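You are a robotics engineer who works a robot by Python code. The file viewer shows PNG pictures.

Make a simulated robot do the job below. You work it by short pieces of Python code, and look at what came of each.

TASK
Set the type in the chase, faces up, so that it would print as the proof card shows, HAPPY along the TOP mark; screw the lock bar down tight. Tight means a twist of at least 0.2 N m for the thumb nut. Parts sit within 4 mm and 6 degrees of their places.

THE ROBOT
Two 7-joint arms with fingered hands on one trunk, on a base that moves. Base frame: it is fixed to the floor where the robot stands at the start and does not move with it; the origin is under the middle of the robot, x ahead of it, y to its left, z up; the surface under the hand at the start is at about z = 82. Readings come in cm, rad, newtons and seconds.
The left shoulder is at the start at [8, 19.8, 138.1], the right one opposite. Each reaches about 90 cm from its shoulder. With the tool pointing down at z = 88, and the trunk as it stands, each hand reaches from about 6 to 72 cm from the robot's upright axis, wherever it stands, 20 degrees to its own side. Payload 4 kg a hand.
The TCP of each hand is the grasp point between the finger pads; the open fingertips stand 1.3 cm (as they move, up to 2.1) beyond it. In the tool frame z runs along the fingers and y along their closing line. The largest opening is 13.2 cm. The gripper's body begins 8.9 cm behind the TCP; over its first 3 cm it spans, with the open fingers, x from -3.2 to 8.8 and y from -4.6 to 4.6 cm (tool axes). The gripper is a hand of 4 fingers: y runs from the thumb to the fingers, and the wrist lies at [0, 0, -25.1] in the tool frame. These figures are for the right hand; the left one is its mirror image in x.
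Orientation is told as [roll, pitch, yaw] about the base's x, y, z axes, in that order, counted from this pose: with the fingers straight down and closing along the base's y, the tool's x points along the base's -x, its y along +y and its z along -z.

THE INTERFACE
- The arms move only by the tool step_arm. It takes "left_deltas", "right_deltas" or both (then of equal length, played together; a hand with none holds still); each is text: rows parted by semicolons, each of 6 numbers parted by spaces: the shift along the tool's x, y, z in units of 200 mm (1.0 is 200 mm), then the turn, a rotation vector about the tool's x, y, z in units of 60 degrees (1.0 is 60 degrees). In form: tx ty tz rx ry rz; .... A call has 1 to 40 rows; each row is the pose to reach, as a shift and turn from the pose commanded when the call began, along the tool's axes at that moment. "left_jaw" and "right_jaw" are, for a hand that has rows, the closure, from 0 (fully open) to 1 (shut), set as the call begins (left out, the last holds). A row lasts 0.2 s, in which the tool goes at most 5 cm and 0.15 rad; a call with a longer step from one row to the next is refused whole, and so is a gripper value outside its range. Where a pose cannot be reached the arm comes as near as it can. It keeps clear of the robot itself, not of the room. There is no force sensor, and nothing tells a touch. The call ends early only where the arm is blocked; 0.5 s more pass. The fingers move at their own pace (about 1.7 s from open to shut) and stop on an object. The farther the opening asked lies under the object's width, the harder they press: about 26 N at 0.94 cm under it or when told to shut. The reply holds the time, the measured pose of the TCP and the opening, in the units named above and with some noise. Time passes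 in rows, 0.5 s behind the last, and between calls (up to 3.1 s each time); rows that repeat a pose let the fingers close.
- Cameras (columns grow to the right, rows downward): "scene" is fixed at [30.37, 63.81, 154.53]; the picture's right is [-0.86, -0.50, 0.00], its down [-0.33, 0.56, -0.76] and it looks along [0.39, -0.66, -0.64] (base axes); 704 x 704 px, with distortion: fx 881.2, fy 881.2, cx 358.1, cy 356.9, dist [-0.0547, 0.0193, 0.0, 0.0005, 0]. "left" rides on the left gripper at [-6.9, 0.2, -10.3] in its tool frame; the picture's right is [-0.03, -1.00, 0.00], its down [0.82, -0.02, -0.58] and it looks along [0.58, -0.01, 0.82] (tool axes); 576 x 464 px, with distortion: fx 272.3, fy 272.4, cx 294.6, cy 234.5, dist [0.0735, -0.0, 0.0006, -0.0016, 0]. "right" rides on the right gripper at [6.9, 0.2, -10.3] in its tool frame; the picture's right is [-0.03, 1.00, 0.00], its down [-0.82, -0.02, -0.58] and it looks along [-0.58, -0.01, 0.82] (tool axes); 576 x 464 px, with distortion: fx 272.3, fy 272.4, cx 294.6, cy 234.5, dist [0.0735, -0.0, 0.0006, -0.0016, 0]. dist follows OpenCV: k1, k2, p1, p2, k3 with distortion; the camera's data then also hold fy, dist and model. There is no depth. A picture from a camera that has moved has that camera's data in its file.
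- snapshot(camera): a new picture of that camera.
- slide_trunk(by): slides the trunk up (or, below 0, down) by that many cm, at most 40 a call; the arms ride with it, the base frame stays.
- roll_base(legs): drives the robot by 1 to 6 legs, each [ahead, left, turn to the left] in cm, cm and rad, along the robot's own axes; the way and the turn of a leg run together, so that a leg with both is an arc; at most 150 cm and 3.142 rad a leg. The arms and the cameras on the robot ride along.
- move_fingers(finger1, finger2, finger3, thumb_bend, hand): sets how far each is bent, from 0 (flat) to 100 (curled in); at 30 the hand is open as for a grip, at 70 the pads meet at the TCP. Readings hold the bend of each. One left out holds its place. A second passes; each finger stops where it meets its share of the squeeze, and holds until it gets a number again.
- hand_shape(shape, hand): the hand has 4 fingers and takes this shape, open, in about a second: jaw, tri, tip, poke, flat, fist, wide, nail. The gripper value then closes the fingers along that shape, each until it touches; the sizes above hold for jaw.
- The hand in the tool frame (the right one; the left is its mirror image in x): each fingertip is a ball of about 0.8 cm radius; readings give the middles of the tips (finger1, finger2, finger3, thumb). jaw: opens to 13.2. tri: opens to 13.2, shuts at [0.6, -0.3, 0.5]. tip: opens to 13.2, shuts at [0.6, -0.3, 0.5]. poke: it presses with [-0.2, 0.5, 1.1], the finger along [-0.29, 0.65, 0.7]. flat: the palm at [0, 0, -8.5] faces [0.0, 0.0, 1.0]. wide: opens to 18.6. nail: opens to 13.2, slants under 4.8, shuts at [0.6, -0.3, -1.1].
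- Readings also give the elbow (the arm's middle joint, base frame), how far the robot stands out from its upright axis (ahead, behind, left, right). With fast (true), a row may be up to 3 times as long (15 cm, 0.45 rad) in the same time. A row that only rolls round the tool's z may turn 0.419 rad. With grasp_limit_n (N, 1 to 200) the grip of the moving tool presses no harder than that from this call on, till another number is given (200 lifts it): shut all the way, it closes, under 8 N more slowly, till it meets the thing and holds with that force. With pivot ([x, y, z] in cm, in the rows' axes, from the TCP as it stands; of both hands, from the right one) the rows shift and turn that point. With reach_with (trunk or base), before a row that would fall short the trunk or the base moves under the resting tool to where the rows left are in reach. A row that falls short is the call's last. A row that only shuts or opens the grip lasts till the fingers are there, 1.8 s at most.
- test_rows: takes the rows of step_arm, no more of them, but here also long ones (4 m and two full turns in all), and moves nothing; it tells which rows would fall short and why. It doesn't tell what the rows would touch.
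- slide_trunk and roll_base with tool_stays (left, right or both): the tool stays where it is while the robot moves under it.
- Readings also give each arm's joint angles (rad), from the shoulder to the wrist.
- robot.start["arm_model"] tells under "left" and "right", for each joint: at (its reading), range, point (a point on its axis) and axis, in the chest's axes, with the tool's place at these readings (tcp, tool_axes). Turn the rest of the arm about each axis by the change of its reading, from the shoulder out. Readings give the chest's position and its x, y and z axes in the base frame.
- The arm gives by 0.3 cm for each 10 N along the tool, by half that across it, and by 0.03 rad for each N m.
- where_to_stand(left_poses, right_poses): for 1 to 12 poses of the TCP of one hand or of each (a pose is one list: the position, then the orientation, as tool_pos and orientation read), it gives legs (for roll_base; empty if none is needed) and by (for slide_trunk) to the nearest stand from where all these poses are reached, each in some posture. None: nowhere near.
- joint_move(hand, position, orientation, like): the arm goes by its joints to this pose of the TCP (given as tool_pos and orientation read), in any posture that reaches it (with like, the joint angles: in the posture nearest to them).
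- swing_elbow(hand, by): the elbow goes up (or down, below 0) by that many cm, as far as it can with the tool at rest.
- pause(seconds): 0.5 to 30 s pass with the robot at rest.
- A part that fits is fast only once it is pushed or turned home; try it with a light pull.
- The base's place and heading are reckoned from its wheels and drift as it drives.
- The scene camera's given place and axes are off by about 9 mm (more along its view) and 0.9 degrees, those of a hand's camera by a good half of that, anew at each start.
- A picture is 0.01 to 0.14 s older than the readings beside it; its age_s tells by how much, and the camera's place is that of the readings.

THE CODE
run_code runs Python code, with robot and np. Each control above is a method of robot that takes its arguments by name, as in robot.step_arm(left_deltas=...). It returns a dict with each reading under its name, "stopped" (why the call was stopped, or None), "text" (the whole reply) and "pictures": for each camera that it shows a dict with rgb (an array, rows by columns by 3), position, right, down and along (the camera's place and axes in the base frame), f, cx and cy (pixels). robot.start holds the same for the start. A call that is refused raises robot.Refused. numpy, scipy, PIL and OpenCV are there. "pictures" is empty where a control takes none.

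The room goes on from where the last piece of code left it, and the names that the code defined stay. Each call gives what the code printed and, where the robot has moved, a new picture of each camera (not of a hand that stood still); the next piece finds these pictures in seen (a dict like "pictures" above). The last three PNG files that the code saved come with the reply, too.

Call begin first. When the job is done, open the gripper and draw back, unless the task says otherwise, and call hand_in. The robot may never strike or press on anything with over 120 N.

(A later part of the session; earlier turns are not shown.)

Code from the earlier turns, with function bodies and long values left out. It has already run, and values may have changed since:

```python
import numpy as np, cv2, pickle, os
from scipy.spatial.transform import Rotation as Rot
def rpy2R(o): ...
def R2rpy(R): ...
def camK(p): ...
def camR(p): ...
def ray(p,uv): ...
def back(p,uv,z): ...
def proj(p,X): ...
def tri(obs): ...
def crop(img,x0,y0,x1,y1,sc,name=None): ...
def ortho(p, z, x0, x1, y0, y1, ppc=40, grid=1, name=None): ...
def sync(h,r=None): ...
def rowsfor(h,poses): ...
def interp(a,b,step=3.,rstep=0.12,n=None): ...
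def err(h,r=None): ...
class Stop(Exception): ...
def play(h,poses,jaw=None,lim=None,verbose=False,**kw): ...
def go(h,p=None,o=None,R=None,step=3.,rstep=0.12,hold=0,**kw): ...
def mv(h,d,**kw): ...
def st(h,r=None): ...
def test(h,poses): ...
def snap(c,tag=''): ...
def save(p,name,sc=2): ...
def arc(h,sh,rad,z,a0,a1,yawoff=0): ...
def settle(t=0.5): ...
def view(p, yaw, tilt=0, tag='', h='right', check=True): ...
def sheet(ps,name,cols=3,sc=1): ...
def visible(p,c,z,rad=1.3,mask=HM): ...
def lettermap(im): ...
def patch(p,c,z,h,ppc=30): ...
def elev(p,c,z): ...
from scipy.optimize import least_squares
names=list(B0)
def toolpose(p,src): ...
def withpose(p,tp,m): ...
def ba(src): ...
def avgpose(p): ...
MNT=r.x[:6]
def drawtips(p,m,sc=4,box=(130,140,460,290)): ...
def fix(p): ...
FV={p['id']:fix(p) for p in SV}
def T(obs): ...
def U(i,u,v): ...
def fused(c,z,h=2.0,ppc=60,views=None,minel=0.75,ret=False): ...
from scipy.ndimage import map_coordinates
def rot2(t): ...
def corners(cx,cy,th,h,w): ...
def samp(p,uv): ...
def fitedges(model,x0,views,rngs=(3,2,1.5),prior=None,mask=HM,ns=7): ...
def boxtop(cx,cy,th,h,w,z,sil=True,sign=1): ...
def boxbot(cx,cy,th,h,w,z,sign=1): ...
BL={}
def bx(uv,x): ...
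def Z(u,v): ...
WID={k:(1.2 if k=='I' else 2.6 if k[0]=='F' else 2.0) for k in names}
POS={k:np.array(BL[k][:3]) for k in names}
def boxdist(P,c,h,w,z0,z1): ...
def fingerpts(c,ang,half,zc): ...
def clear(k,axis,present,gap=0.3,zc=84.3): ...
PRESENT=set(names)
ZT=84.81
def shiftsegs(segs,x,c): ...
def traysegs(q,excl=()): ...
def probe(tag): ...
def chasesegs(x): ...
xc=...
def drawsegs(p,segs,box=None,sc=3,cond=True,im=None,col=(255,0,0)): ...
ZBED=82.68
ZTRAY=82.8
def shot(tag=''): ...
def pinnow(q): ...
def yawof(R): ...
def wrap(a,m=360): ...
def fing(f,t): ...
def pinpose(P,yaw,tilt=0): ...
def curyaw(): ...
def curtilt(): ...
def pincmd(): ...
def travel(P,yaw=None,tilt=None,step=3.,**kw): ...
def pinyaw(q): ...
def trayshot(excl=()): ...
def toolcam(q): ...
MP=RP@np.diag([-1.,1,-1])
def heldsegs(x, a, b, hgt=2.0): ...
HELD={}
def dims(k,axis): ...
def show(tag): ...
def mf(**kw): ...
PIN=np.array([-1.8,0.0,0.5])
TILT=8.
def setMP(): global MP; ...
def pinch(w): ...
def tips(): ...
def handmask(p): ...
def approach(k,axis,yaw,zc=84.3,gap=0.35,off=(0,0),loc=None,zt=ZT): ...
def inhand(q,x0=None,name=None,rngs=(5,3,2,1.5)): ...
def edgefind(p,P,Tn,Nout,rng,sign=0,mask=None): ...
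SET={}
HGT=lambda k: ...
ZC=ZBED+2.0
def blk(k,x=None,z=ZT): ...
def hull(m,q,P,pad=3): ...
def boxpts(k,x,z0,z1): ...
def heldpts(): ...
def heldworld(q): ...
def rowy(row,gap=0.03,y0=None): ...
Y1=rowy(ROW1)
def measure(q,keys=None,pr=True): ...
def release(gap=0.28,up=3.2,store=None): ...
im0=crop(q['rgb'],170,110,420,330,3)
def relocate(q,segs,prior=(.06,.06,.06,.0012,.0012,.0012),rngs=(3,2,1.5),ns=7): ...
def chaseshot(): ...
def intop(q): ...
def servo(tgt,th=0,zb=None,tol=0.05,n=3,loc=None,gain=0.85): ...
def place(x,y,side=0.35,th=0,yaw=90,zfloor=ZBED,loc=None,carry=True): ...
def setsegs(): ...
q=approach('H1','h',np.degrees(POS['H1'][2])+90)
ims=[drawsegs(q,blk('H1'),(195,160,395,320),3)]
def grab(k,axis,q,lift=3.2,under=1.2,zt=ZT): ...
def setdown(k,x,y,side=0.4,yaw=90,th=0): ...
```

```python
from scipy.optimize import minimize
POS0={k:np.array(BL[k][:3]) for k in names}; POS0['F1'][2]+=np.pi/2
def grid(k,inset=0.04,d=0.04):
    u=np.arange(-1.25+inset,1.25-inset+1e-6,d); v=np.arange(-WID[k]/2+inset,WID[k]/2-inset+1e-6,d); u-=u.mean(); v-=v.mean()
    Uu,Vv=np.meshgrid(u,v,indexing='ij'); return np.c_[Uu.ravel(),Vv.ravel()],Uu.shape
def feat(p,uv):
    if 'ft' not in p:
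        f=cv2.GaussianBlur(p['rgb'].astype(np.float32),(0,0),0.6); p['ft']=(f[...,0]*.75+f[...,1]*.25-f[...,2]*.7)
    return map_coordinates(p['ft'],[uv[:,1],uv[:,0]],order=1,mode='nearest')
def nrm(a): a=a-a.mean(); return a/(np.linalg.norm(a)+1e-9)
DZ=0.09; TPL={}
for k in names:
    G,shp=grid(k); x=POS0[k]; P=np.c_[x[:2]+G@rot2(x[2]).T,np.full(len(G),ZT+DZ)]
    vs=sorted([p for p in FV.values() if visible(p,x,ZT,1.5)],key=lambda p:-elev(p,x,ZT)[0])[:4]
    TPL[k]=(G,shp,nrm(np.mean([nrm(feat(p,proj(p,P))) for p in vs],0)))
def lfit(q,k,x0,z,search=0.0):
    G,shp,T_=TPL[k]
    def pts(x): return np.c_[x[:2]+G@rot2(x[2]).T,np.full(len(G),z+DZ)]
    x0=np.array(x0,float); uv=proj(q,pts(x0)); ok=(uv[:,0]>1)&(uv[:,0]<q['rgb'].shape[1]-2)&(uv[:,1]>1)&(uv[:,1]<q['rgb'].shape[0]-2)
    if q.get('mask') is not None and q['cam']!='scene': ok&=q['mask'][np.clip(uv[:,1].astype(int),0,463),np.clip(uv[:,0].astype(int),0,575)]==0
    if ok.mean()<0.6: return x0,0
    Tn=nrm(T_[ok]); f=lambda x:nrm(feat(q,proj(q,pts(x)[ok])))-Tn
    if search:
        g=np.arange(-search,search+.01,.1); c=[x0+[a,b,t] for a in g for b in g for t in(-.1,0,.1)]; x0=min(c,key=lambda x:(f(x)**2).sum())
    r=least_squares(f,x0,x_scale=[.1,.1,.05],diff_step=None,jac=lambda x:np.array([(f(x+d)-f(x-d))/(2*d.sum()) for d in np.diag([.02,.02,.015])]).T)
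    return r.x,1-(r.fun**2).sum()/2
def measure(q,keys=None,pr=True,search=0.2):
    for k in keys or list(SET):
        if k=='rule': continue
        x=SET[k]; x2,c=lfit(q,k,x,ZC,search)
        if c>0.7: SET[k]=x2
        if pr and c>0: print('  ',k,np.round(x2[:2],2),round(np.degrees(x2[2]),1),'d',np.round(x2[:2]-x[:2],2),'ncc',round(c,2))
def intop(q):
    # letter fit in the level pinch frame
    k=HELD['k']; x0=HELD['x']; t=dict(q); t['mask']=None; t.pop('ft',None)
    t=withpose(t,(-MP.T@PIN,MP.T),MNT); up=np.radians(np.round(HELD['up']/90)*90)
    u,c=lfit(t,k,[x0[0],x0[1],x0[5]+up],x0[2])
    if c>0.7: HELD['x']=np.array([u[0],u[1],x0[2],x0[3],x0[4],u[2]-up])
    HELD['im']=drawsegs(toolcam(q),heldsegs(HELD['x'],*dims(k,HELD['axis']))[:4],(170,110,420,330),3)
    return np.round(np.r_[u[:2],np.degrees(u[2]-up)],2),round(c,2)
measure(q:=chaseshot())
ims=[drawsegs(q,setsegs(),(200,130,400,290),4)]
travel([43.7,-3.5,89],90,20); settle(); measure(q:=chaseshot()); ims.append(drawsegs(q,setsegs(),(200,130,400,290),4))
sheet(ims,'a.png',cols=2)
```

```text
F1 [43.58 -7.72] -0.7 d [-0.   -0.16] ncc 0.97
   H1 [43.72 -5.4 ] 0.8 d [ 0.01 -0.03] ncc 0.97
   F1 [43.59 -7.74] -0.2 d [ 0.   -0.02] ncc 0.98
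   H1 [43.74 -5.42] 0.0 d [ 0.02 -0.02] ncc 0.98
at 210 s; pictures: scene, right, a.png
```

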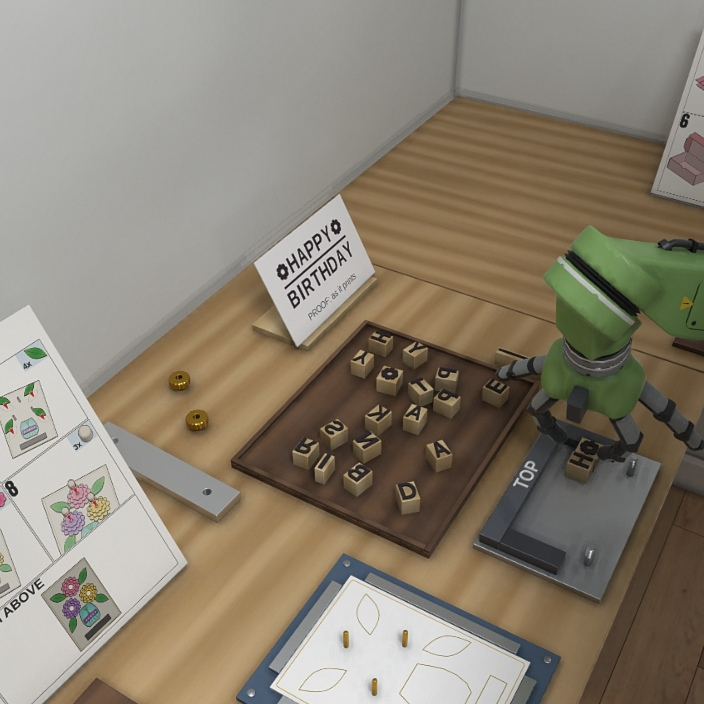

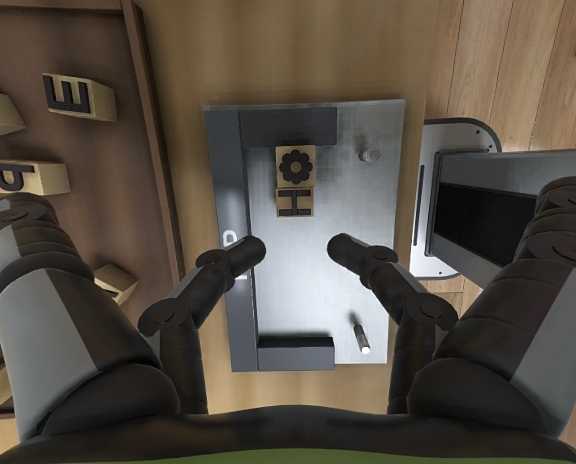

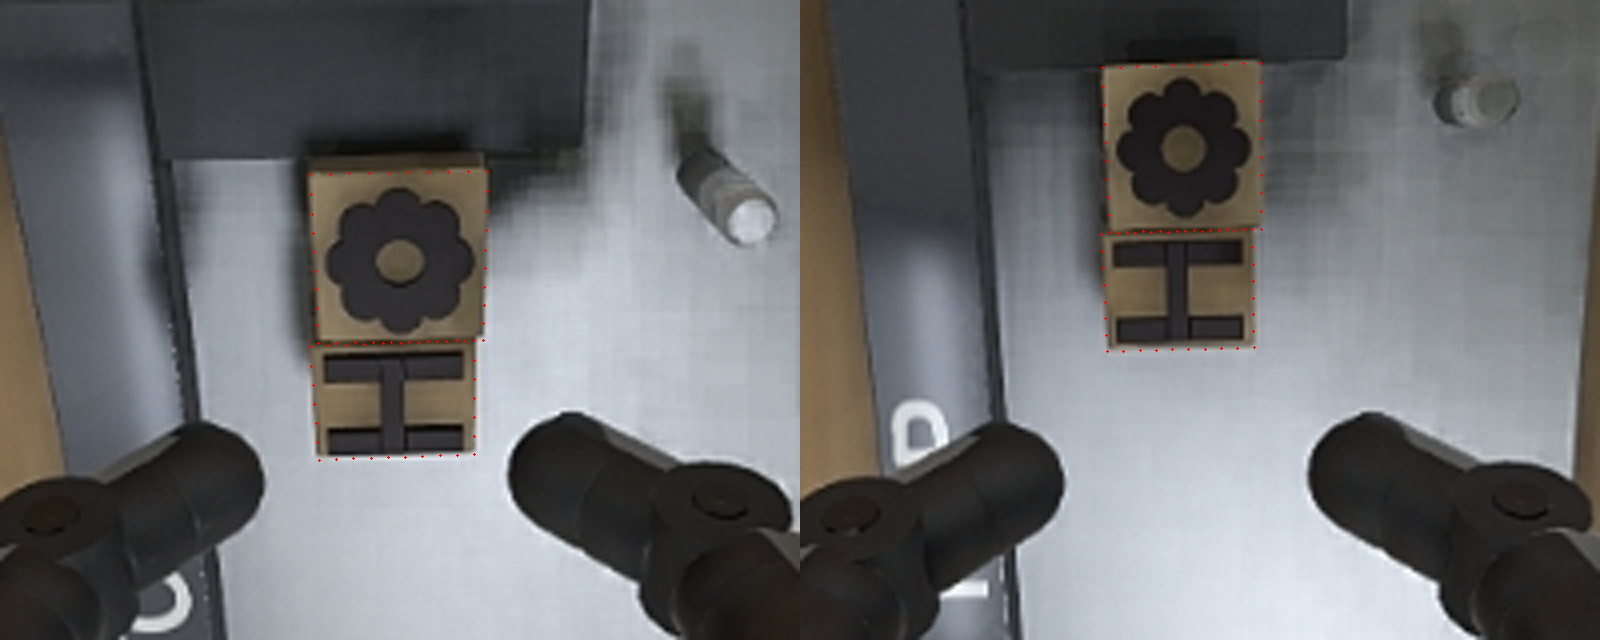

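```python
def approach(k,axis,yaw,zc=84.3,gap=0.35,off=(0,0),loc=None,zt=ZT):
    loc=loc or trayshot
    size=2.5 if axis=='h' else WID[k]
    assert abs(wrap(yaw-np.degrees(POS[k][2])-(90 if axis=='h' else 0),180))<2
    c=POS[k][:2]+np.array(off)
    if np.linalg.norm(pincmd()[:2]-c)>1 or abs(curyaw()-yaw)>5:
        if pincmd()[2]<88.4: travel([*pincmd()[:2],88.5])
        travel([*c,88.5],yaw,TILT)
    pinch(size+2*gap)
    travel([*c,zc+1.8],yaw,TILT,step=2); settle(); print(' ',tips())
    for z in (zc+1.8,zc):
        if z==zc: travel(pincmd()+[0,0,-1.8],step=.6); settle()
        for it in range(3):
            q=loc(); x,cc=lfit(q,k,POS[k],zt,0.2)
            e=np.r_[x[:2]+np.array(off),z]-pinnow(q); ey=wrap(np.degrees(x[2])+(90 if axis=='h' else 0)-pinyaw(q),180)
            print(' z',z,'e',np.round(e,2),'yaw',round(ey,1),'blk moved',np.round(x[:2]-POS[k][:2],2),q['res'][0],q['res'][1],round(cc,2))
            if np.abs(e).max()>0.6 or abs(ey)>6 or cc<0.7: raise Stop()
            if np.abs(e).max()<0.08 and abs(ey)<1.2 or it==2: break
            travel(pincmd()+e*0.8,curyaw()+(ey if abs(ey)>0.8 else 0))
    POS[k]=x
    return q
def grab(k,axis,q,lift=3.2,under=1.2,zt=ZT):
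    size=2.5 if axis=='h' else WID[k]
    M=(q['tool'][1]@MP); x0=np.r_[M.T@(np.r_[POS[k][:2],zt]-pinnow(q)),0,0,0]; z0=x0[2]
    pinch(max(size-under,0.15)); settle(); print(' closed',tips())
    HELD.update(k=k,axis=axis,x=x0,up=wrap(np.degrees(POS[k][2])-pinyaw(q))); PRESENT.discard(k)
    q=shot(); inhand(q,rngs=(4,2.5,1.5))
    if np.abs(HELD['x'][3:5]).max()>np.radians(4): print(' TILT?')
    HELD['x'][3:5]=0; HELD['x'][2]=z0-0.08; print(' letter',intop(q))
    travel(pincmd()+[0,0,lift],step=.8); settle(); q=shot(); print(' lifted',tips(),intop(q))
    return [drawsegs(toolcam(q),heldsegs(HELD['x'],*dims(k,axis)),(170,110,420,330),2.4)]
def pick(k,axis,yaw,**kw):
    q=approach(k,axis,yaw,**kw); return grab(k,axis,q)
def setdown(k,x,y,side=0.4,yaw=90,th=0):
    q=place(x,y,side,th=th,yaw=yaw); im0=cv2.resize(HELD['im'],None,fx=.8,fy=.8,interpolation=cv2.INTER_AREA)
    release(); q=chaseshot(); measure(q)
    return [im0,drawsegs(q,setsegs(),(170,110,420,330),2.4)]
def nexty(prev,k,g=0.0): return SET[prev][1]+WID[prev]/2+WID[k]/2+g
ims=pick('A1','h',np.degrees(POS['A1'][2])+90)
ims+=setdown('A1',43.65,nexty('H1','A1',-0.02)); sheet(ims,'a.png',cols=3)
```

```text
gap 3.27 mid -0.02 z 0.45 0.45 | spread [10.27 -1.31] [-10.    -1.08]
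 z 86.1 e [ 0.06 -0.13  0.02] yaw -0.2 blk moved [0.01 0.02] 0.2 191 0.96
 z 86.1 e [-0.02 -0.03 -0.02] yaw -0.2 blk moved [0.02 0.02] 0.21 185 0.96
 z 84.3 e [-0.02  0.13 -0.01] yaw -0.4 blk moved [0.02 0.02] 0.18 115 0.95
 z 84.3 e [-0.02  0.13 -0.01] yaw -0.3 blk moved [0.02 0.02] 0.17 111 0.95
 z 84.3 e [ 0.02  0.   -0.01] yaw -0.3 blk moved [0.02 0.02] 0.2 115 0.95
 closed gap 2.21 mid 0.09 z 0.74 0.60 | spread [10.27 -1.31] [-10.48  -1.4 ]
 in hand [-0.06  0.13  0.5 ] deg [-0.6 -0.2  0.2] 0.21 66
 letter (array([0.03, 0.13, 0.65]), np.float32(0.94))
 lifted gap 2.21 mid 0.09 z 0.74 0.60 | spread [10.27 -1.31] [-10.48  -1.4 ] (array([0.02, 0.13, 1.07]), np.float32(0.94))
  servo e [-0.1   0.15  0.04] yaw -0.9 vis-cmd [ 0.23 -0.15 -0.04] 0.18 136 held [0.   0.13 0.81] 0.95
  servo e [-0.04 -0.   -0.05] yaw 0.1 vis-cmd [ 0.26 -0.13  0.02] 0.2 144 held [0.   0.13 0.81] 0.95
  servo e [ 0.12 -0.07 -0.12] yaw 0.2 vis-cmd [ 0.09 -0.06  0.08] 0.22 145 held [-0.    0.13  0.69] 0.95
  servo e [-0.01 -0.12  0.04] yaw 0.1 vis-cmd [0.1  0.06 0.04] 0.22 138 held [-0.    0.13  0.79] 0.96
  servo e [-0.05 -0.08 -0.01] yaw -0.0 vis-cmd [0.15 0.12 0.06] 0.21 136 held [0.   0.13 0.93] 0.96
  servo e [ 0.03 -0.06  0.02] yaw -0.8 vis-cmd [0.1  0.12 0.04] 0.25 141 held [0.05 0.12 1.67] 0.96
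 down [43.56 -3.36 82.73] 0.7 [0.08 0.12 1.6 ] 0.96
 open gap 3.29 mid 0.01 z 0.58 0.67 | spread [10.27 -1.31] [-9.97 -0.99]
   F1 [43.55 -7.68] -0.0 d [-0.04  0.06] ncc 0.98
   H1 [43.68 -5.37] 0.4 d [-0.06  0.05] ncc 0.98
   A1 [43.56 -3.37] 0.3 d [-0.01  0.  ] ncc 0.97
at 234 s; pictures: scene, right, a.png
```

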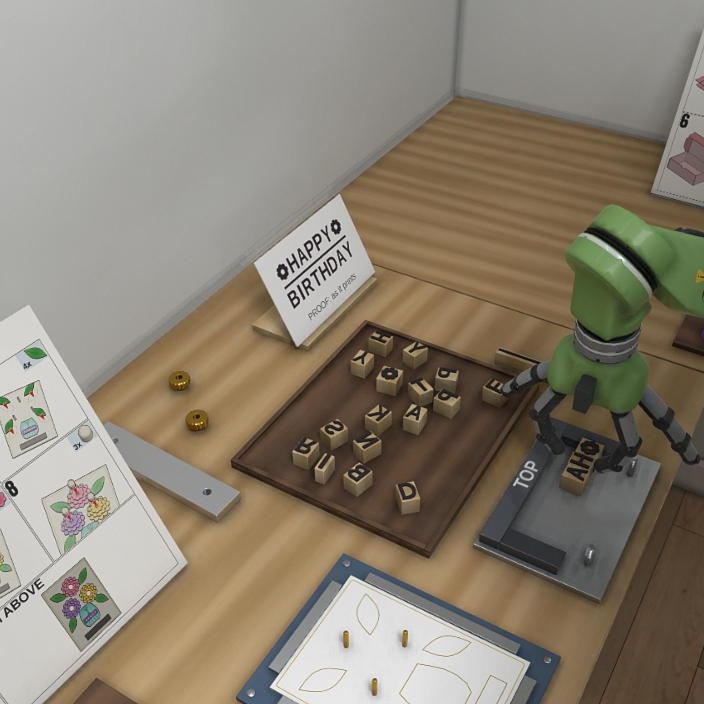

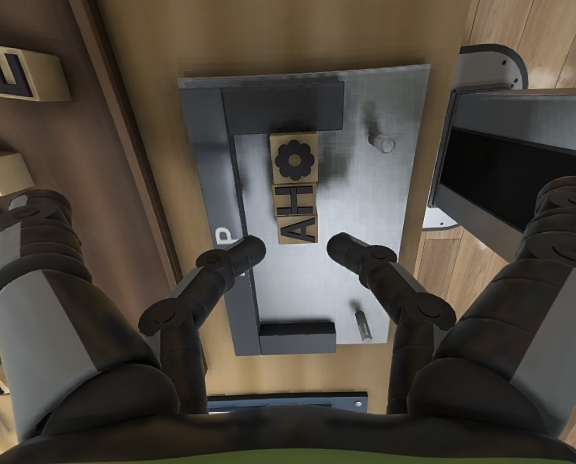

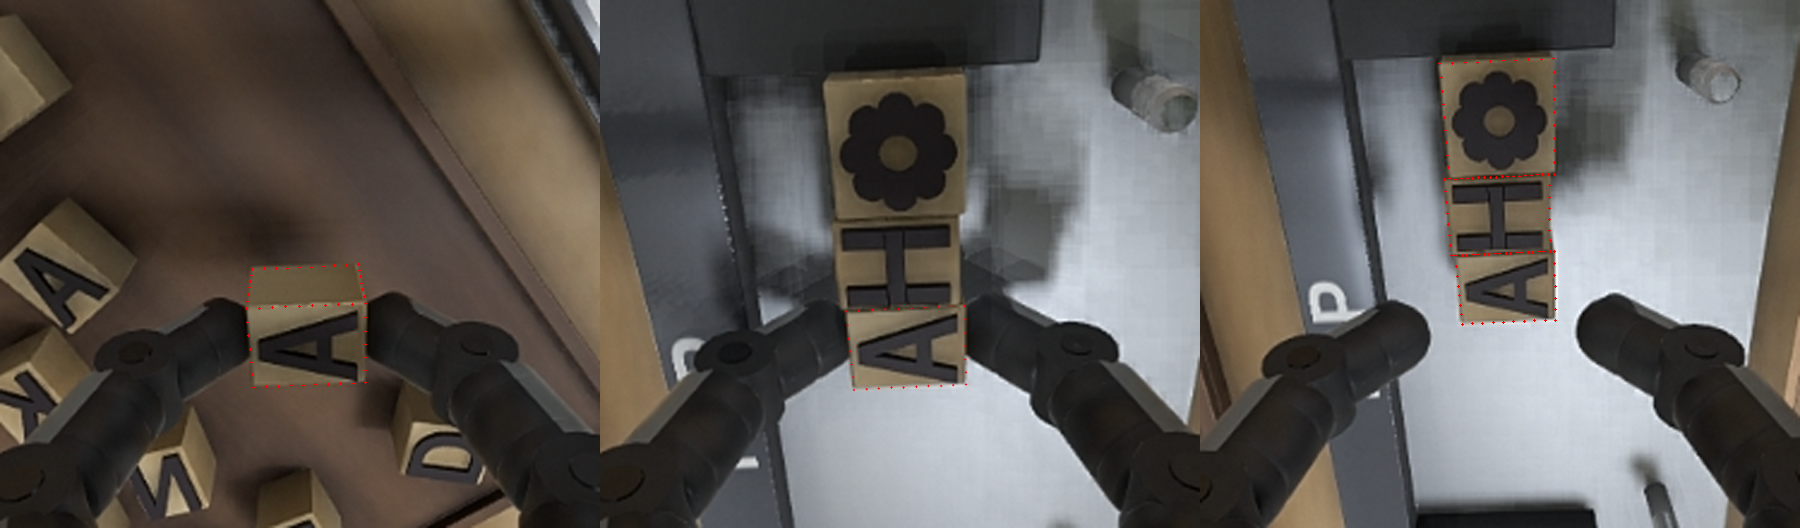

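```python
ims=pick('P2','h',np.degrees(POS['P2'][2])+90)
ims+=setdown('P2',43.65,nexty('A1','P2',0.0)); sheet(ims,'a.png',cols=3)
```

```text
gap 3.29 mid 0.01 z 0.58 0.67 | spread [10.27 -1.31] [-10.2   -1.23]
 z 86.1 e [-0.12  0.15  0.08] yaw -0.4 blk moved [ 0.01 -0.02] 0.21 161 0.95
 z 86.1 e [0.01 0.07 0.02] yaw 0.1 blk moved [ 0.01 -0.01] 0.23 155 0.96
 z 84.3 e [ 0.16 -0.11 -0.11] yaw 0.0 blk moved [ 0.01 -0.02] 0.25 126 0.94
 z 84.3 e [-0.07 -0.02 -0.08] yaw 0.0 blk moved [ 0.   -0.01] 0.22 147 0.93
 z 84.3 e [-0.04  0.   -0.03] yaw -0.0 blk moved [ 0.01 -0.02] 0.22 151 0.93
 closed gap 2.09 mid -0.06 z 0.63 0.56 | spread [10.27 -1.31] [-10.04  -1.11]
 in hand [ 0.02 -0.01  0.47] deg [-0.2  0.6 -0.5] 0.17 66
 letter (array([ 0.06, -0.02, -0.2 ]), np.float32(0.93))
 lifted gap 2.09 mid -0.06 z 0.63 0.56 | spread [10.27 -1.31] [-10.04  -1.11] (array([ 0.07, -0.02,  0.4 ]), np.float32(0.95))
  servo e [ 0.04  0.04 -0.01] yaw 0.0 vis-cmd [-0.07 -0.15  0.01] 0.24 145 held [ 0.11 -0.02  0.03] 0.97
  servo e [-0.02 -0.02 -0.03] yaw -0.1 vis-cmd [-0.   -0.09  0.03] 0.24 136 held [ 0.1  -0.02  0.1 ] 0.97
  servo e [-0.04 -0.15  0.03] yaw -0.1 vis-cmd [0.04 0.07 0.  ] 0.21 141 held [ 0.1  -0.02  0.14] 0.97
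  servo e [ 0.01 -0.01 -0.02] yaw -0.2 vis-cmd [0.03 0.06 0.03] 0.21 143 held [ 0.1  -0.02  0.14] 0.97
 down [43.67 -1.4  82.73] 0.3 [ 0.12 -0.02  0.33] 0.97
 open gap 3.36 mid 0.06 z 0.66 0.50 | spread [10.27 -1.31] [-10.32  -1.25]
   F1 [43.56 -7.72] -0.4 d [ 0.01 -0.04] ncc 0.96
   H1 [43.7  -5.43] -0.1 d [ 0.02 -0.05] ncc 0.98
   A1 [43.6  -3.43] 0.1 d [ 0.04 -0.06] ncc 0.97
   P2 [43.68 -1.4 ] 0.1 d [0.   0.01] ncc 0.98
at 257 s; pictures: scene, right, a.png
```

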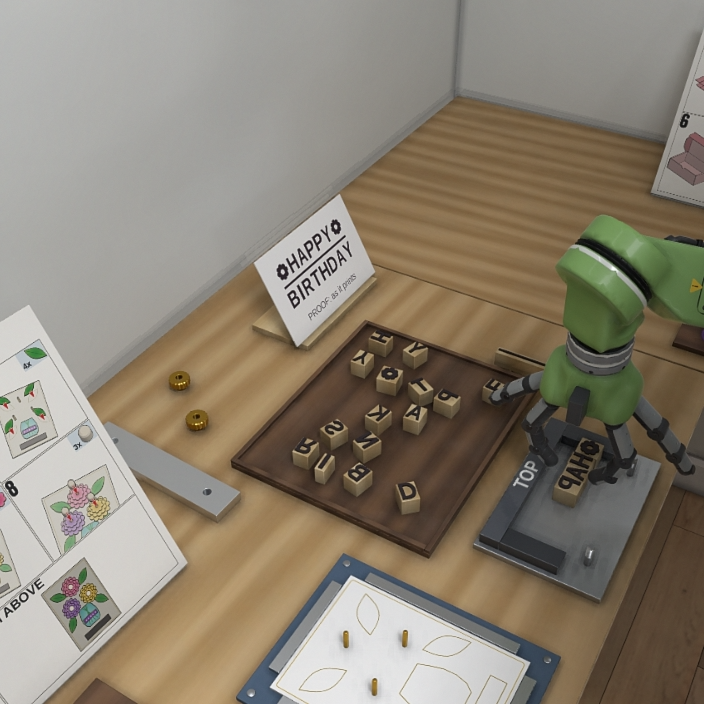

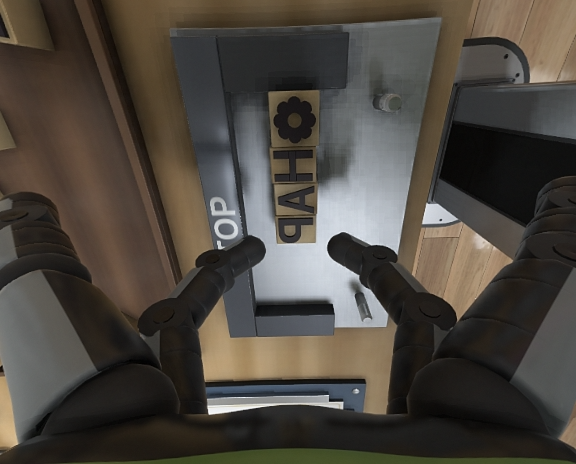

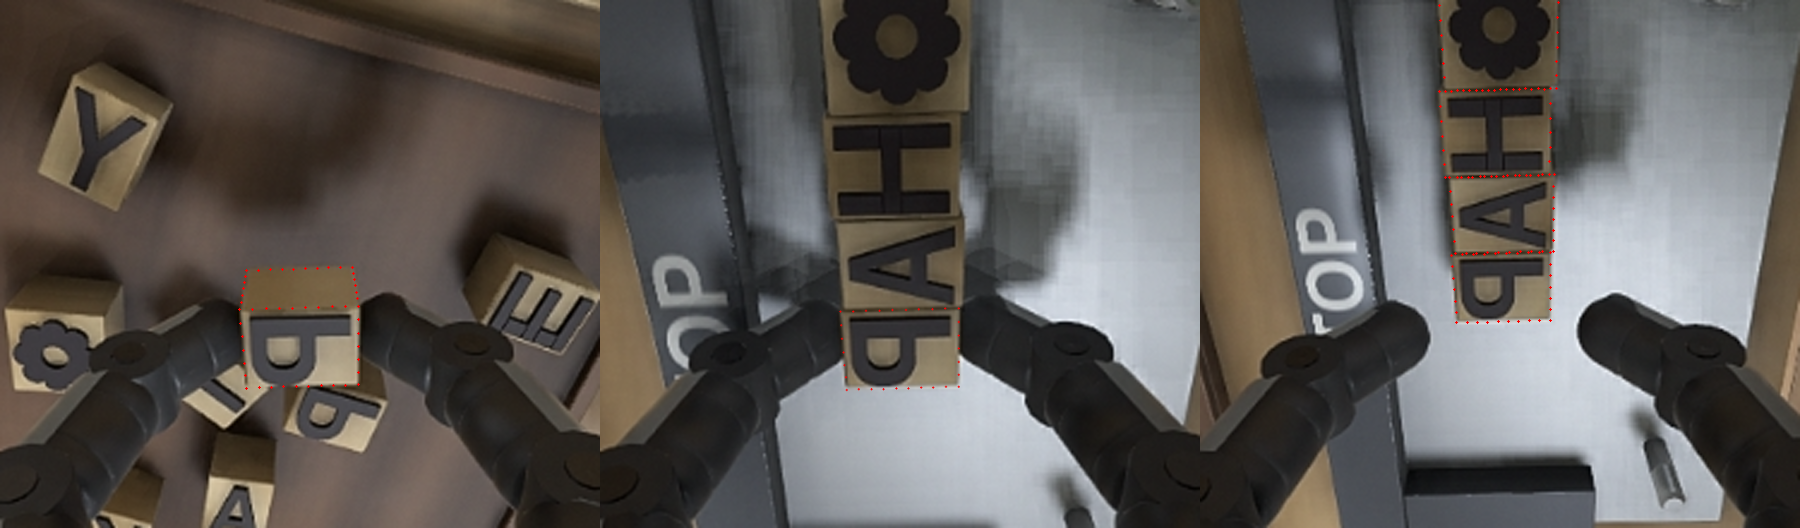

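```python
def trayshot(excl=()):
    q=shot(); m0=q['mask']
    if HELD.get('k'): hull(m0,toolcam(q),heldpts())
    return relocate(q,traysegs(q,excl))
def park(k,x,y,yaw):
    th=wrap(yaw+np.round(HELD['up']/90)*90); zoff=2.0-HELD['x'][2]
    travel([*pincmd()[:2],88.3]); travel([x,y,88.3],yaw); travel([x,y,ZTRAY+.6+zoff],step=1.); settle()
    q,e=servo([x,y],th,ZTRAY+.6,tol=.3,n=1,loc=trayshot)
    travel(pincmd()+[0,0,e[2]-.6],step=.2); settle()
    q=trayshot(); intop(q); HELD['q']=q; print(' down',heldworld(q)[0])
    release(store=POS); q=trayshot(); POS[k],c=lfit(q,k,POS[k],ZT,0.2); PRESENT.add(k); print(' parked',k,POS[k][:2],np.degrees(POS[k][2]),c)
    return [drawsegs(q,blk(k),(170,110,420,330),2.4)]
for k in ('T','P1','F2','Y2','R','B','I'): print(k,'h',clear(k,'h',PRESENT),'  w',clear(k,'w',PRESENT))
ims=pick('T','w',np.degrees(POS['T'][2]))
ims+=park('T',57.8,0.3,0); sheet(ims,'a.png',cols=2)
```

```text
T h [(-0.68, 'P1'), (-0.32, 'F2'), (0.83, 'A2')]   w [(0.92, 'P1'), (1.09, 'F2'), (1.23, 'A2')]
P1 h [(-1.13, 'T'), (2.03, 'F2'), (2.43, 'A2')]   w [(0.07, 'A2'), (1.9, 'E'), (1.92, 'T')]
F2 h [(-0.7, 'T'), (-0.32, 'Y1'), (2.13, 'P1')]   w [(0.54, 'Y2'), (1.1, 'K'), (2.06, 'H2')]
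Y2 h [(0.51, 'F2'), (2.22, 'Y1'), (2.43, 'H2')]   w [(-0.06, 'H2'), (2.75, 'T'), (3.35, 'F2')]
R h [(-0.54, 'S'), (1.61, 'I'), (3.41, 'N')]   w [(-0.93, 'I'), (1.68, 'S'), (1.79, 'B')]
B h [(0.89, 'N'), (2.02, 'I'), (3.31, 'D')]   w [(-0.2, 'I'), (0.9, 'D'), (1.81, 'R')]
I h [(0.32, 'S'), (0.81, 'N'), (1.15, 'R')]   w [(-0.93, 'R'), (-0.39, 'B'), (2.61, 'N')]
  gap 3.09 mid -0.03 z 0.59 0.46 | spread [10.27 -1.31] [-10.39  -1.34]
 z 86.1 e [-0.09  0.01 -0.11] yaw 0.1 blk moved [ 0.   -0.01] 0.19 259 0.98
 z 86.1 e [-0.02  0.03 -0.  ] yaw -0.0 blk moved [-0.01 -0.01] 0.19 261 0.98
 z 84.3 e [-0.1  -0.02  0.07] yaw 0.2 blk moved [-0. -0.] 0.19 244 0.97
 z 84.3 e [ 0.05  0.02 -0.  ] yaw 0.2 blk moved [-0.01 -0.  ] 0.19 241 0.97
 closed gap 1.58 mid -0.12 z 0.61 0.63 | spread [10.27 -1.31] [-10.39  -1.34]
 in hand [ 0.02 -0.05  0.42] deg [ 0.6 -0.1  0. ] 0.2 68
 letter (array([ 0.03, -0.05,  0.24]), np.float32(0.97))
 lifted gap 1.58 mid -0.12 z 0.61 0.63 | spread [10.27 -1.31] [-10.39  -1.34] (array([ 0.02, -0.06, -0.02]), np.float32(0.98))
  servo e [-0.2   0.17 -0.05] yaw -0.4 vis-cmd [ 0.19 -0.11  0.05] 0.19 94 held [ 0.01 -0.06  0.46] 0.94
 down [57.924  0.054 82.809]
 open gap 2.56 mid -0.06 z 0.57 0.52 | spread [10.27 -1.31] [-10.34  -1.37]
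 parked T [57.929  0.043] 0.19711860087611463 0.9728079
at 279 s; pictures: scene, right, a.png
```

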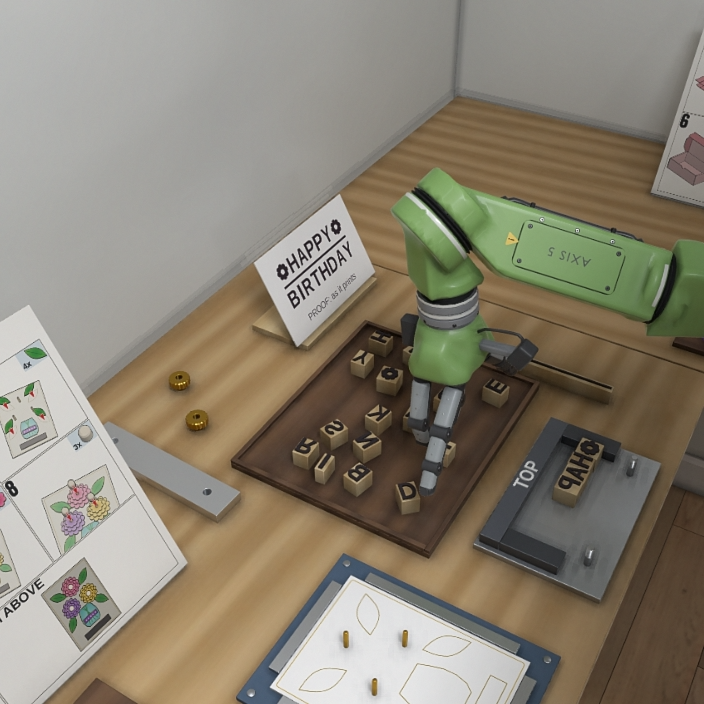

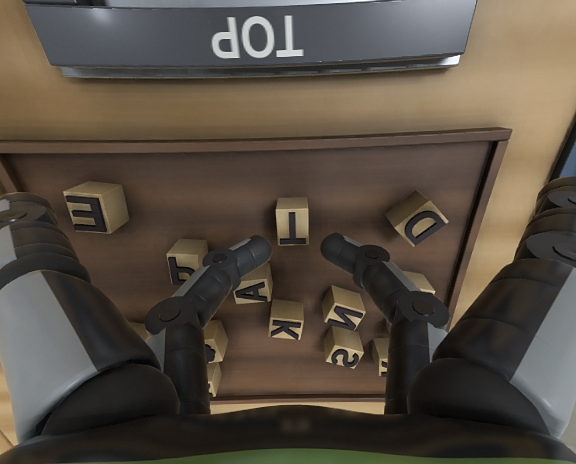

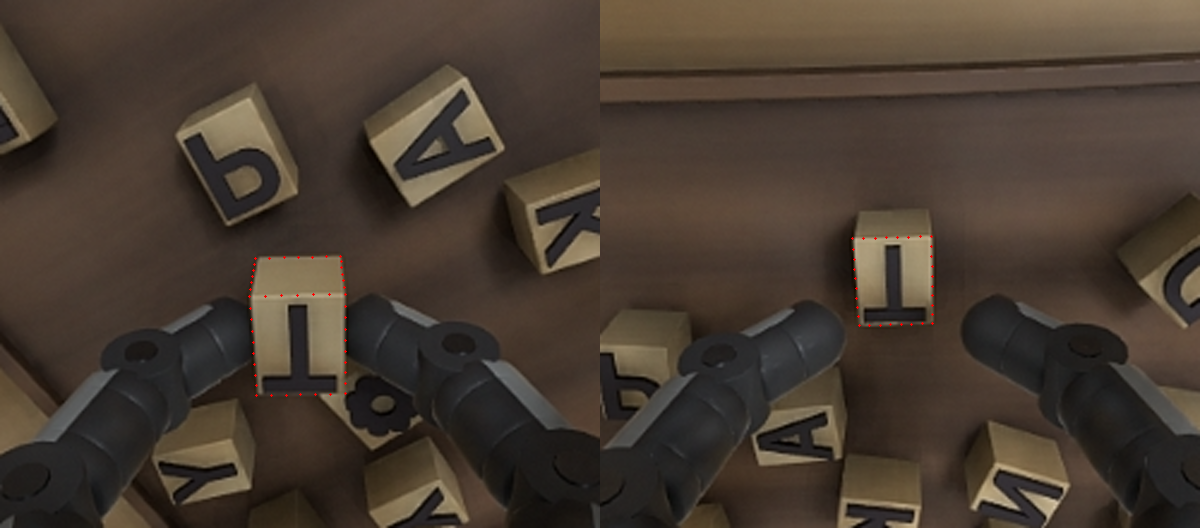

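```python
ims=pick('P1','h',np.degrees(POS['P1'][2])+90)
ims+=setdown('P1',43.65,nexty('P2','P1',-0.02)); sheet(ims,'a.png',cols=3)
```

```text
gap 3.34 mid 0.01 z 0.59 0.43 | spread [10.27 -1.31] [-10.2   -1.24]
 z 86.1 e [ 0.04  0.08 -0.06] yaw -0.1 blk moved [0.   0.01] 0.21 212 0.97
 z 84.3 e [-0.02  0.05  0.08] yaw -0.4 blk moved [-0.    0.01] 0.25 161 0.95
 z 84.3 e [-0.02  0.01 -0.06] yaw -0.3 blk moved [-0.    0.02] 0.17 161 0.95
 closed gap 2.26 mid -0.01 z 0.57 0.60 | spread [10.27 -1.31] [-10.41  -1.28]
 in hand [0.01 0.01 0.44] deg [0.3 0.5 0.4] 0.15 67
 letter (array([ 0.08, -0.01, -0.09]), np.float32(0.95))
 lifted gap 2.26 mid -0.01 z 0.57 0.60 | spread [10.27 -1.31] [-10.45  -1.29] (array([ 0.09, -0.01,  0.83]), np.float32(0.96))
  servo e [0.03 0.09 0.08] yaw -0.4 vis-cmd [-0.03 -0.21 -0.08] 0.23 116 held [ 0.11 -0.    0.4 ] 0.96
  servo e [ 0.09 -0.04 -0.02] yaw -0.4 vis-cmd [-0.1  -0.08  0.02] 0.23 120 held [ 0.11 -0.    0.48] 0.96
  servo e [-0.02 -0.05 -0.01] yaw -0.3 vis-cmd [-0.07 -0.02  0.03] 0.18 125 held [ 0.1 -0.   0.4] 0.96
  servo e [-0.04 -0.03 -0.04] yaw -0.3 vis-cmd [-0.04  0.    0.06] 0.22 123 held [ 0.1  -0.    0.37] 0.96
 down [43.71  0.6  82.69] 0.3 [ 0.12 -0.    0.43] 0.96
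 open gap 3.40 mid 0.04 z 0.47 0.48 | spread [10.27 -1.31] [-10.4   -1.19]
   F1 [43.56 -7.76] 1.0 d [ 0.   -0.05] ncc 0.96
   H1 [43.7  -5.45] 0.0 d [-0.   -0.02] ncc 0.97
   A1 [43.58 -3.45] 0.2 d [-0.02 -0.02] ncc 0.97
   P2 [43.67 -1.43] -0.0 d [-0.01 -0.03] ncc 0.97
   P1 [43.72  0.59] 0.4 d [ 0. -0.] ncc 0.97
at 303 s; pictures: scene, right, a.png
```

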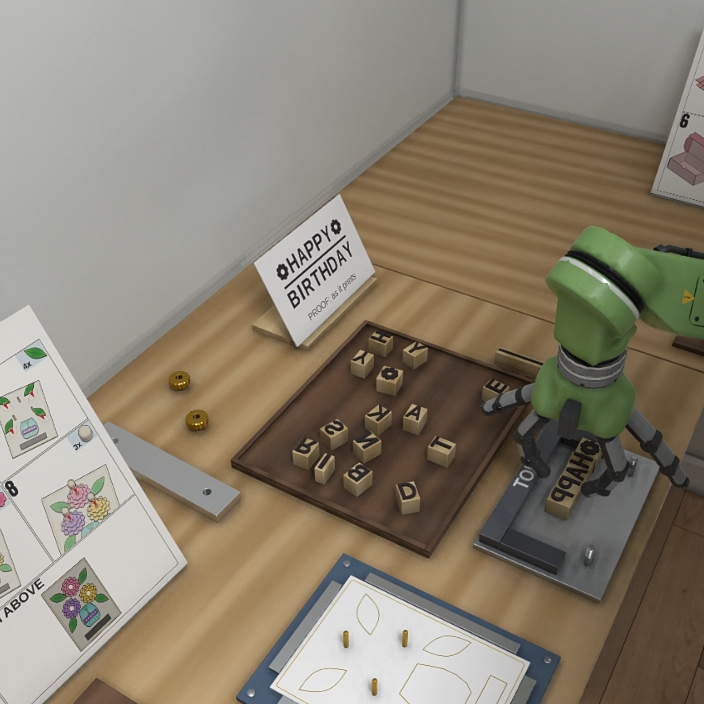

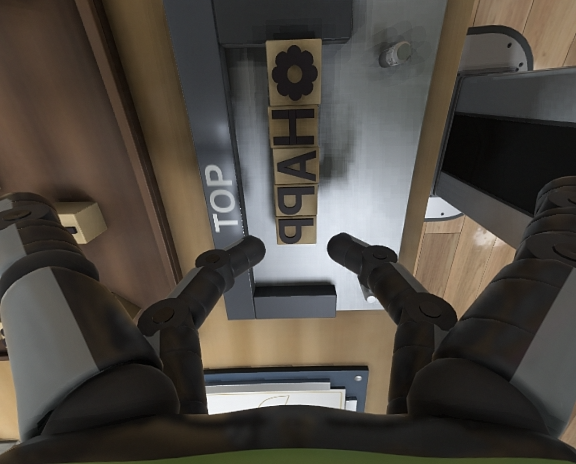

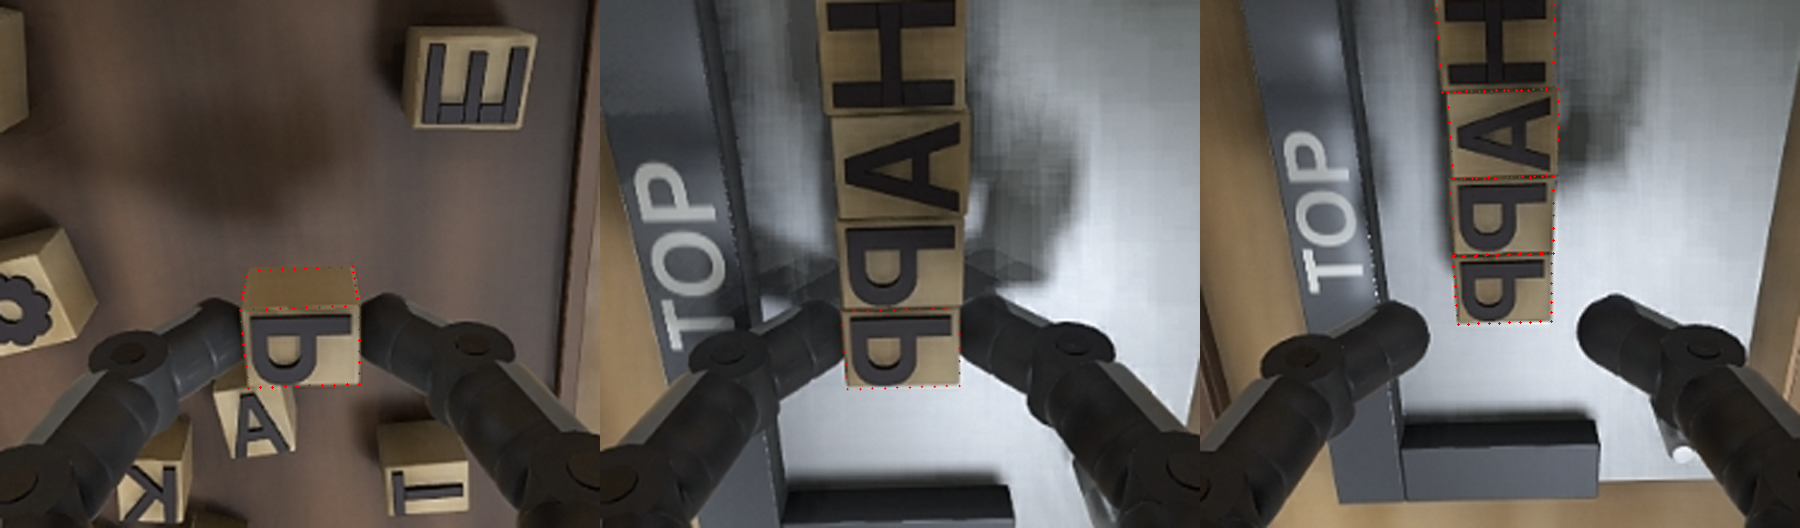

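```python
ims=pick('Y2','h',np.degrees(POS['Y2'][2])+90)
ims+=setdown('Y2',43.65,nexty('P1','Y2',-0.05)); sheet(ims,'a.png',cols=3)
```

```text
gap 3.40 mid 0.04 z 0.47 0.48 | spread [10.27 -1.31] [-10.4   -1.19]
 z 86.1 e [-0.23  0.09  0.05] yaw 0.5 blk moved [ 0.02 -0.01] 0.2 109 0.98
 z 86.1 e [ 0.    0.05 -0.01] yaw 0.5 blk moved [ 0.01 -0.02] 0.25 113 0.98
 z 84.3 e [ 0.15  0.09 -0.1 ] yaw 0.6 blk moved [ 0.01 -0.  ] 0.21 102 0.98
 z 84.3 e [ 0.11  0.06 -0.06] yaw 0.6 blk moved [ 0.01 -0.01] 0.25 103 0.98
 z 84.3 e [-0.04 -0.11 -0.01] yaw 0.4 blk moved [ 0.01 -0.01] 0.21 106 0.98
 closed gap 2.29 mid 0.03 z 0.70 0.73 | spread [10.27 -1.31] [-10.4   -1.19]
 in hand [-0.02  0.01  0.43] deg [0.3 0.3 0.1] 0.14 69
 letter (array([0.  , 0.01, 0.59]), np.float32(0.98))
 lifted gap 2.29 mid 0.03 z 0.70 0.73 | spread [10.27 -1.31] [-10.4   -1.19] (array([-0.01,  0.01,  0.38]), np.float32(0.98))
  servo e [-0.15  0.02  0.04] yaw -0.4 vis-cmd [ 0.17  0.   -0.04] 0.21 90 held [-0.03  0.01  0.55] 0.98
  servo e [-0.03  0.08 -0.1 ] yaw 0.0 vis-cmd [ 0.17 -0.08  0.07] 0.22 92 held [-0.03  0.01  0.59] 0.98
  servo e [ 0.22  0.1  -0.08] yaw 0.2 vis-cmd [-0.07 -0.11  0.04] 0.19 107 held [-0.01  0.02  0.31] 0.98
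  servo e [-0.01 -0.2  -0.11] yaw 0.0 vis-cmd [-0.06  0.1   0.15] 0.24 105 held [-0.02  0.02  0.36] 0.98
  servo e [-0.07 -0.04  0.04] yaw 0.1 vis-cmd [0.   0.1  0.09] 0.22 108 held [-0.01  0.02  0.27] 0.98
  servo e [-0.05  0.04  0.  ] yaw -0.0 vis-cmd [0.04 0.03 0.1 ] 0.22 107 held [0.01 0.02 0.4 ] 0.98
 down [43.68  2.52 82.74] -0.0 [ 0.06 -0.    0.49] 0.98
 open gap 3.28 mid 0.00 z 0.59 0.49 | spread [10.27 -1.31] [-10.18  -1.12]
   F1 [43.55 -7.79] 0.3 d [-0.01 -0.03] ncc 0.98
   H1 [43.68 -5.49] 0.4 d [-0.01 -0.05] ncc 0.98
   A1 [43.56 -3.49] 0.4 d [-0.02 -0.04] ncc 0.98
   P2 [43.62 -1.48] -0.1 d [-0.05 -0.05] ncc 0.98
   P1 [43.66  0.54] -0.7 d [-0.05 -0.05] ncc 0.98
   Y2 [43.64  2.54] 0.4 d [-0.04  0.03] ncc 0.98
at 330 s; pictures: scene, right, a.png
```

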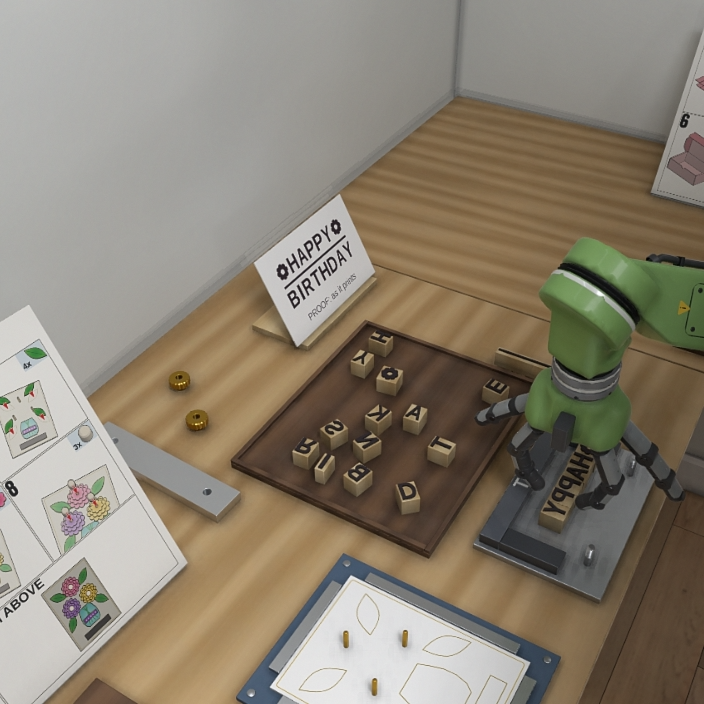

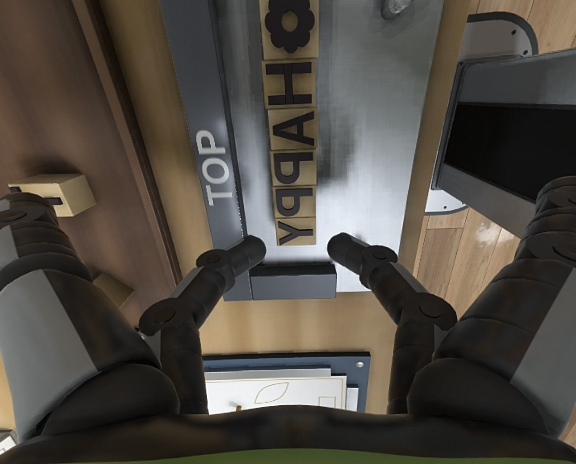

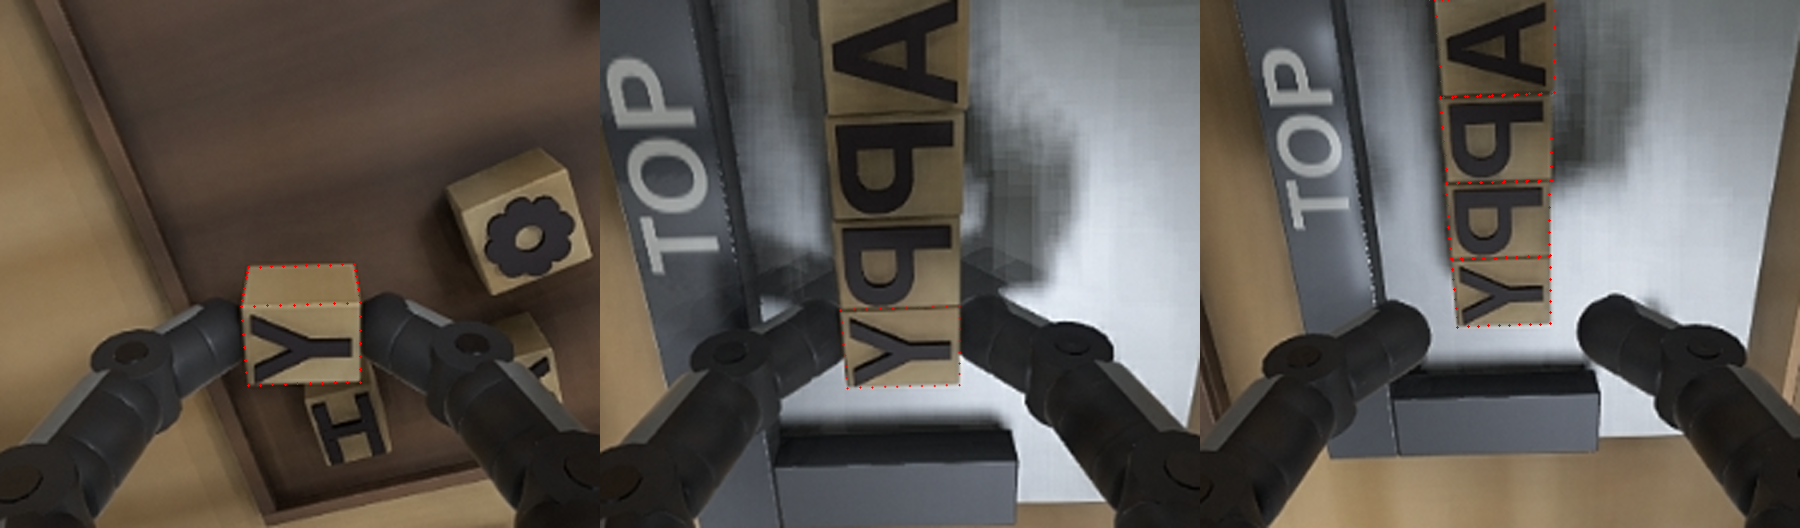

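```python
travel([43.7,10.5,88.5],90,14); settle(); q=chaseshot(); measure(q); print(q['position'],q['res'])
ims=[ortho(q,83.9,40,49,0,9,ppc=60,grid=0.5)]
ims2=pick('F2','w',np.degrees(POS['F2'][2]))
ims2+=park('F2',64.5,-9.5,0); sheet(ims2,'b.png',cols=2); sheet(ims,'a.png',cols=1)
```

```text
P1 [43.66  0.51] 0.5 d [-0.01 -0.03] ncc 0.98
   Y2 [43.65  2.5 ] -0.3 d [ 0.01 -0.04] ncc 0.96
[ 43.346   4.097 101.837] (np.float64(0.23), 77)
  gap 3.28 mid 0.00 z 0.59 0.49 | spread [10.27 -1.31] [-10.29  -1.19]
 z 86.1 e [0.16 0.19 0.01] yaw 0.4 blk moved [0.03 0.01] 0.2 113 0.93
 z 86.1 e [0.04 0.06 0.04] yaw 0.1 blk moved [0.03 0.01] 0.22 115 0.93
 z 84.3 e [-0.14  0.03  0.07] yaw -0.1 blk moved [0.02 0.  ] 0.23 109 0.94
 z 84.3 e [-0.02  0.04 -0.11] yaw 0.2 blk moved [0.03 0.01] 0.21 108 0.94
 z 84.3 e [ 0.03 -0.09 -0.08] yaw 0.1 blk moved [0.03 0.  ] 0.21 110 0.94
 closed gap 2.13 mid -0.03 z 0.67 0.62 | spread [10.27 -1.31] [-10.29  -1.19]
 in hand [0.   0.05 0.38] deg [ 0.2 -0.7 -0.5] 0.16 68
 letter (array([0.06, 0.05, 0.29]), np.float32(0.93))
 lifted gap 2.13 mid -0.03 z 0.67 0.62 | spread [10.27 -1.31] [-10.29  -1.19] (array([0.06, 0.06, 1.16]), np.float32(0.94))
  servo e [-0.09  0.12 -0.02] yaw -0.5 vis-cmd [ 0.04 -0.18  0.02] 0.24 165 held [0.05 0.06 0.58] 0.93
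 down [64.643 -9.54  82.805]
 open gap 3.23 mid -0.02 z 0.50 0.46 | spread [10.27 -1.31] [-10.01  -1.01]
 parked F2 [64.614 -9.532] 1.0026589514529698 0.9454358
at 352 s; pictures: scene, right, b.png, a.png
```

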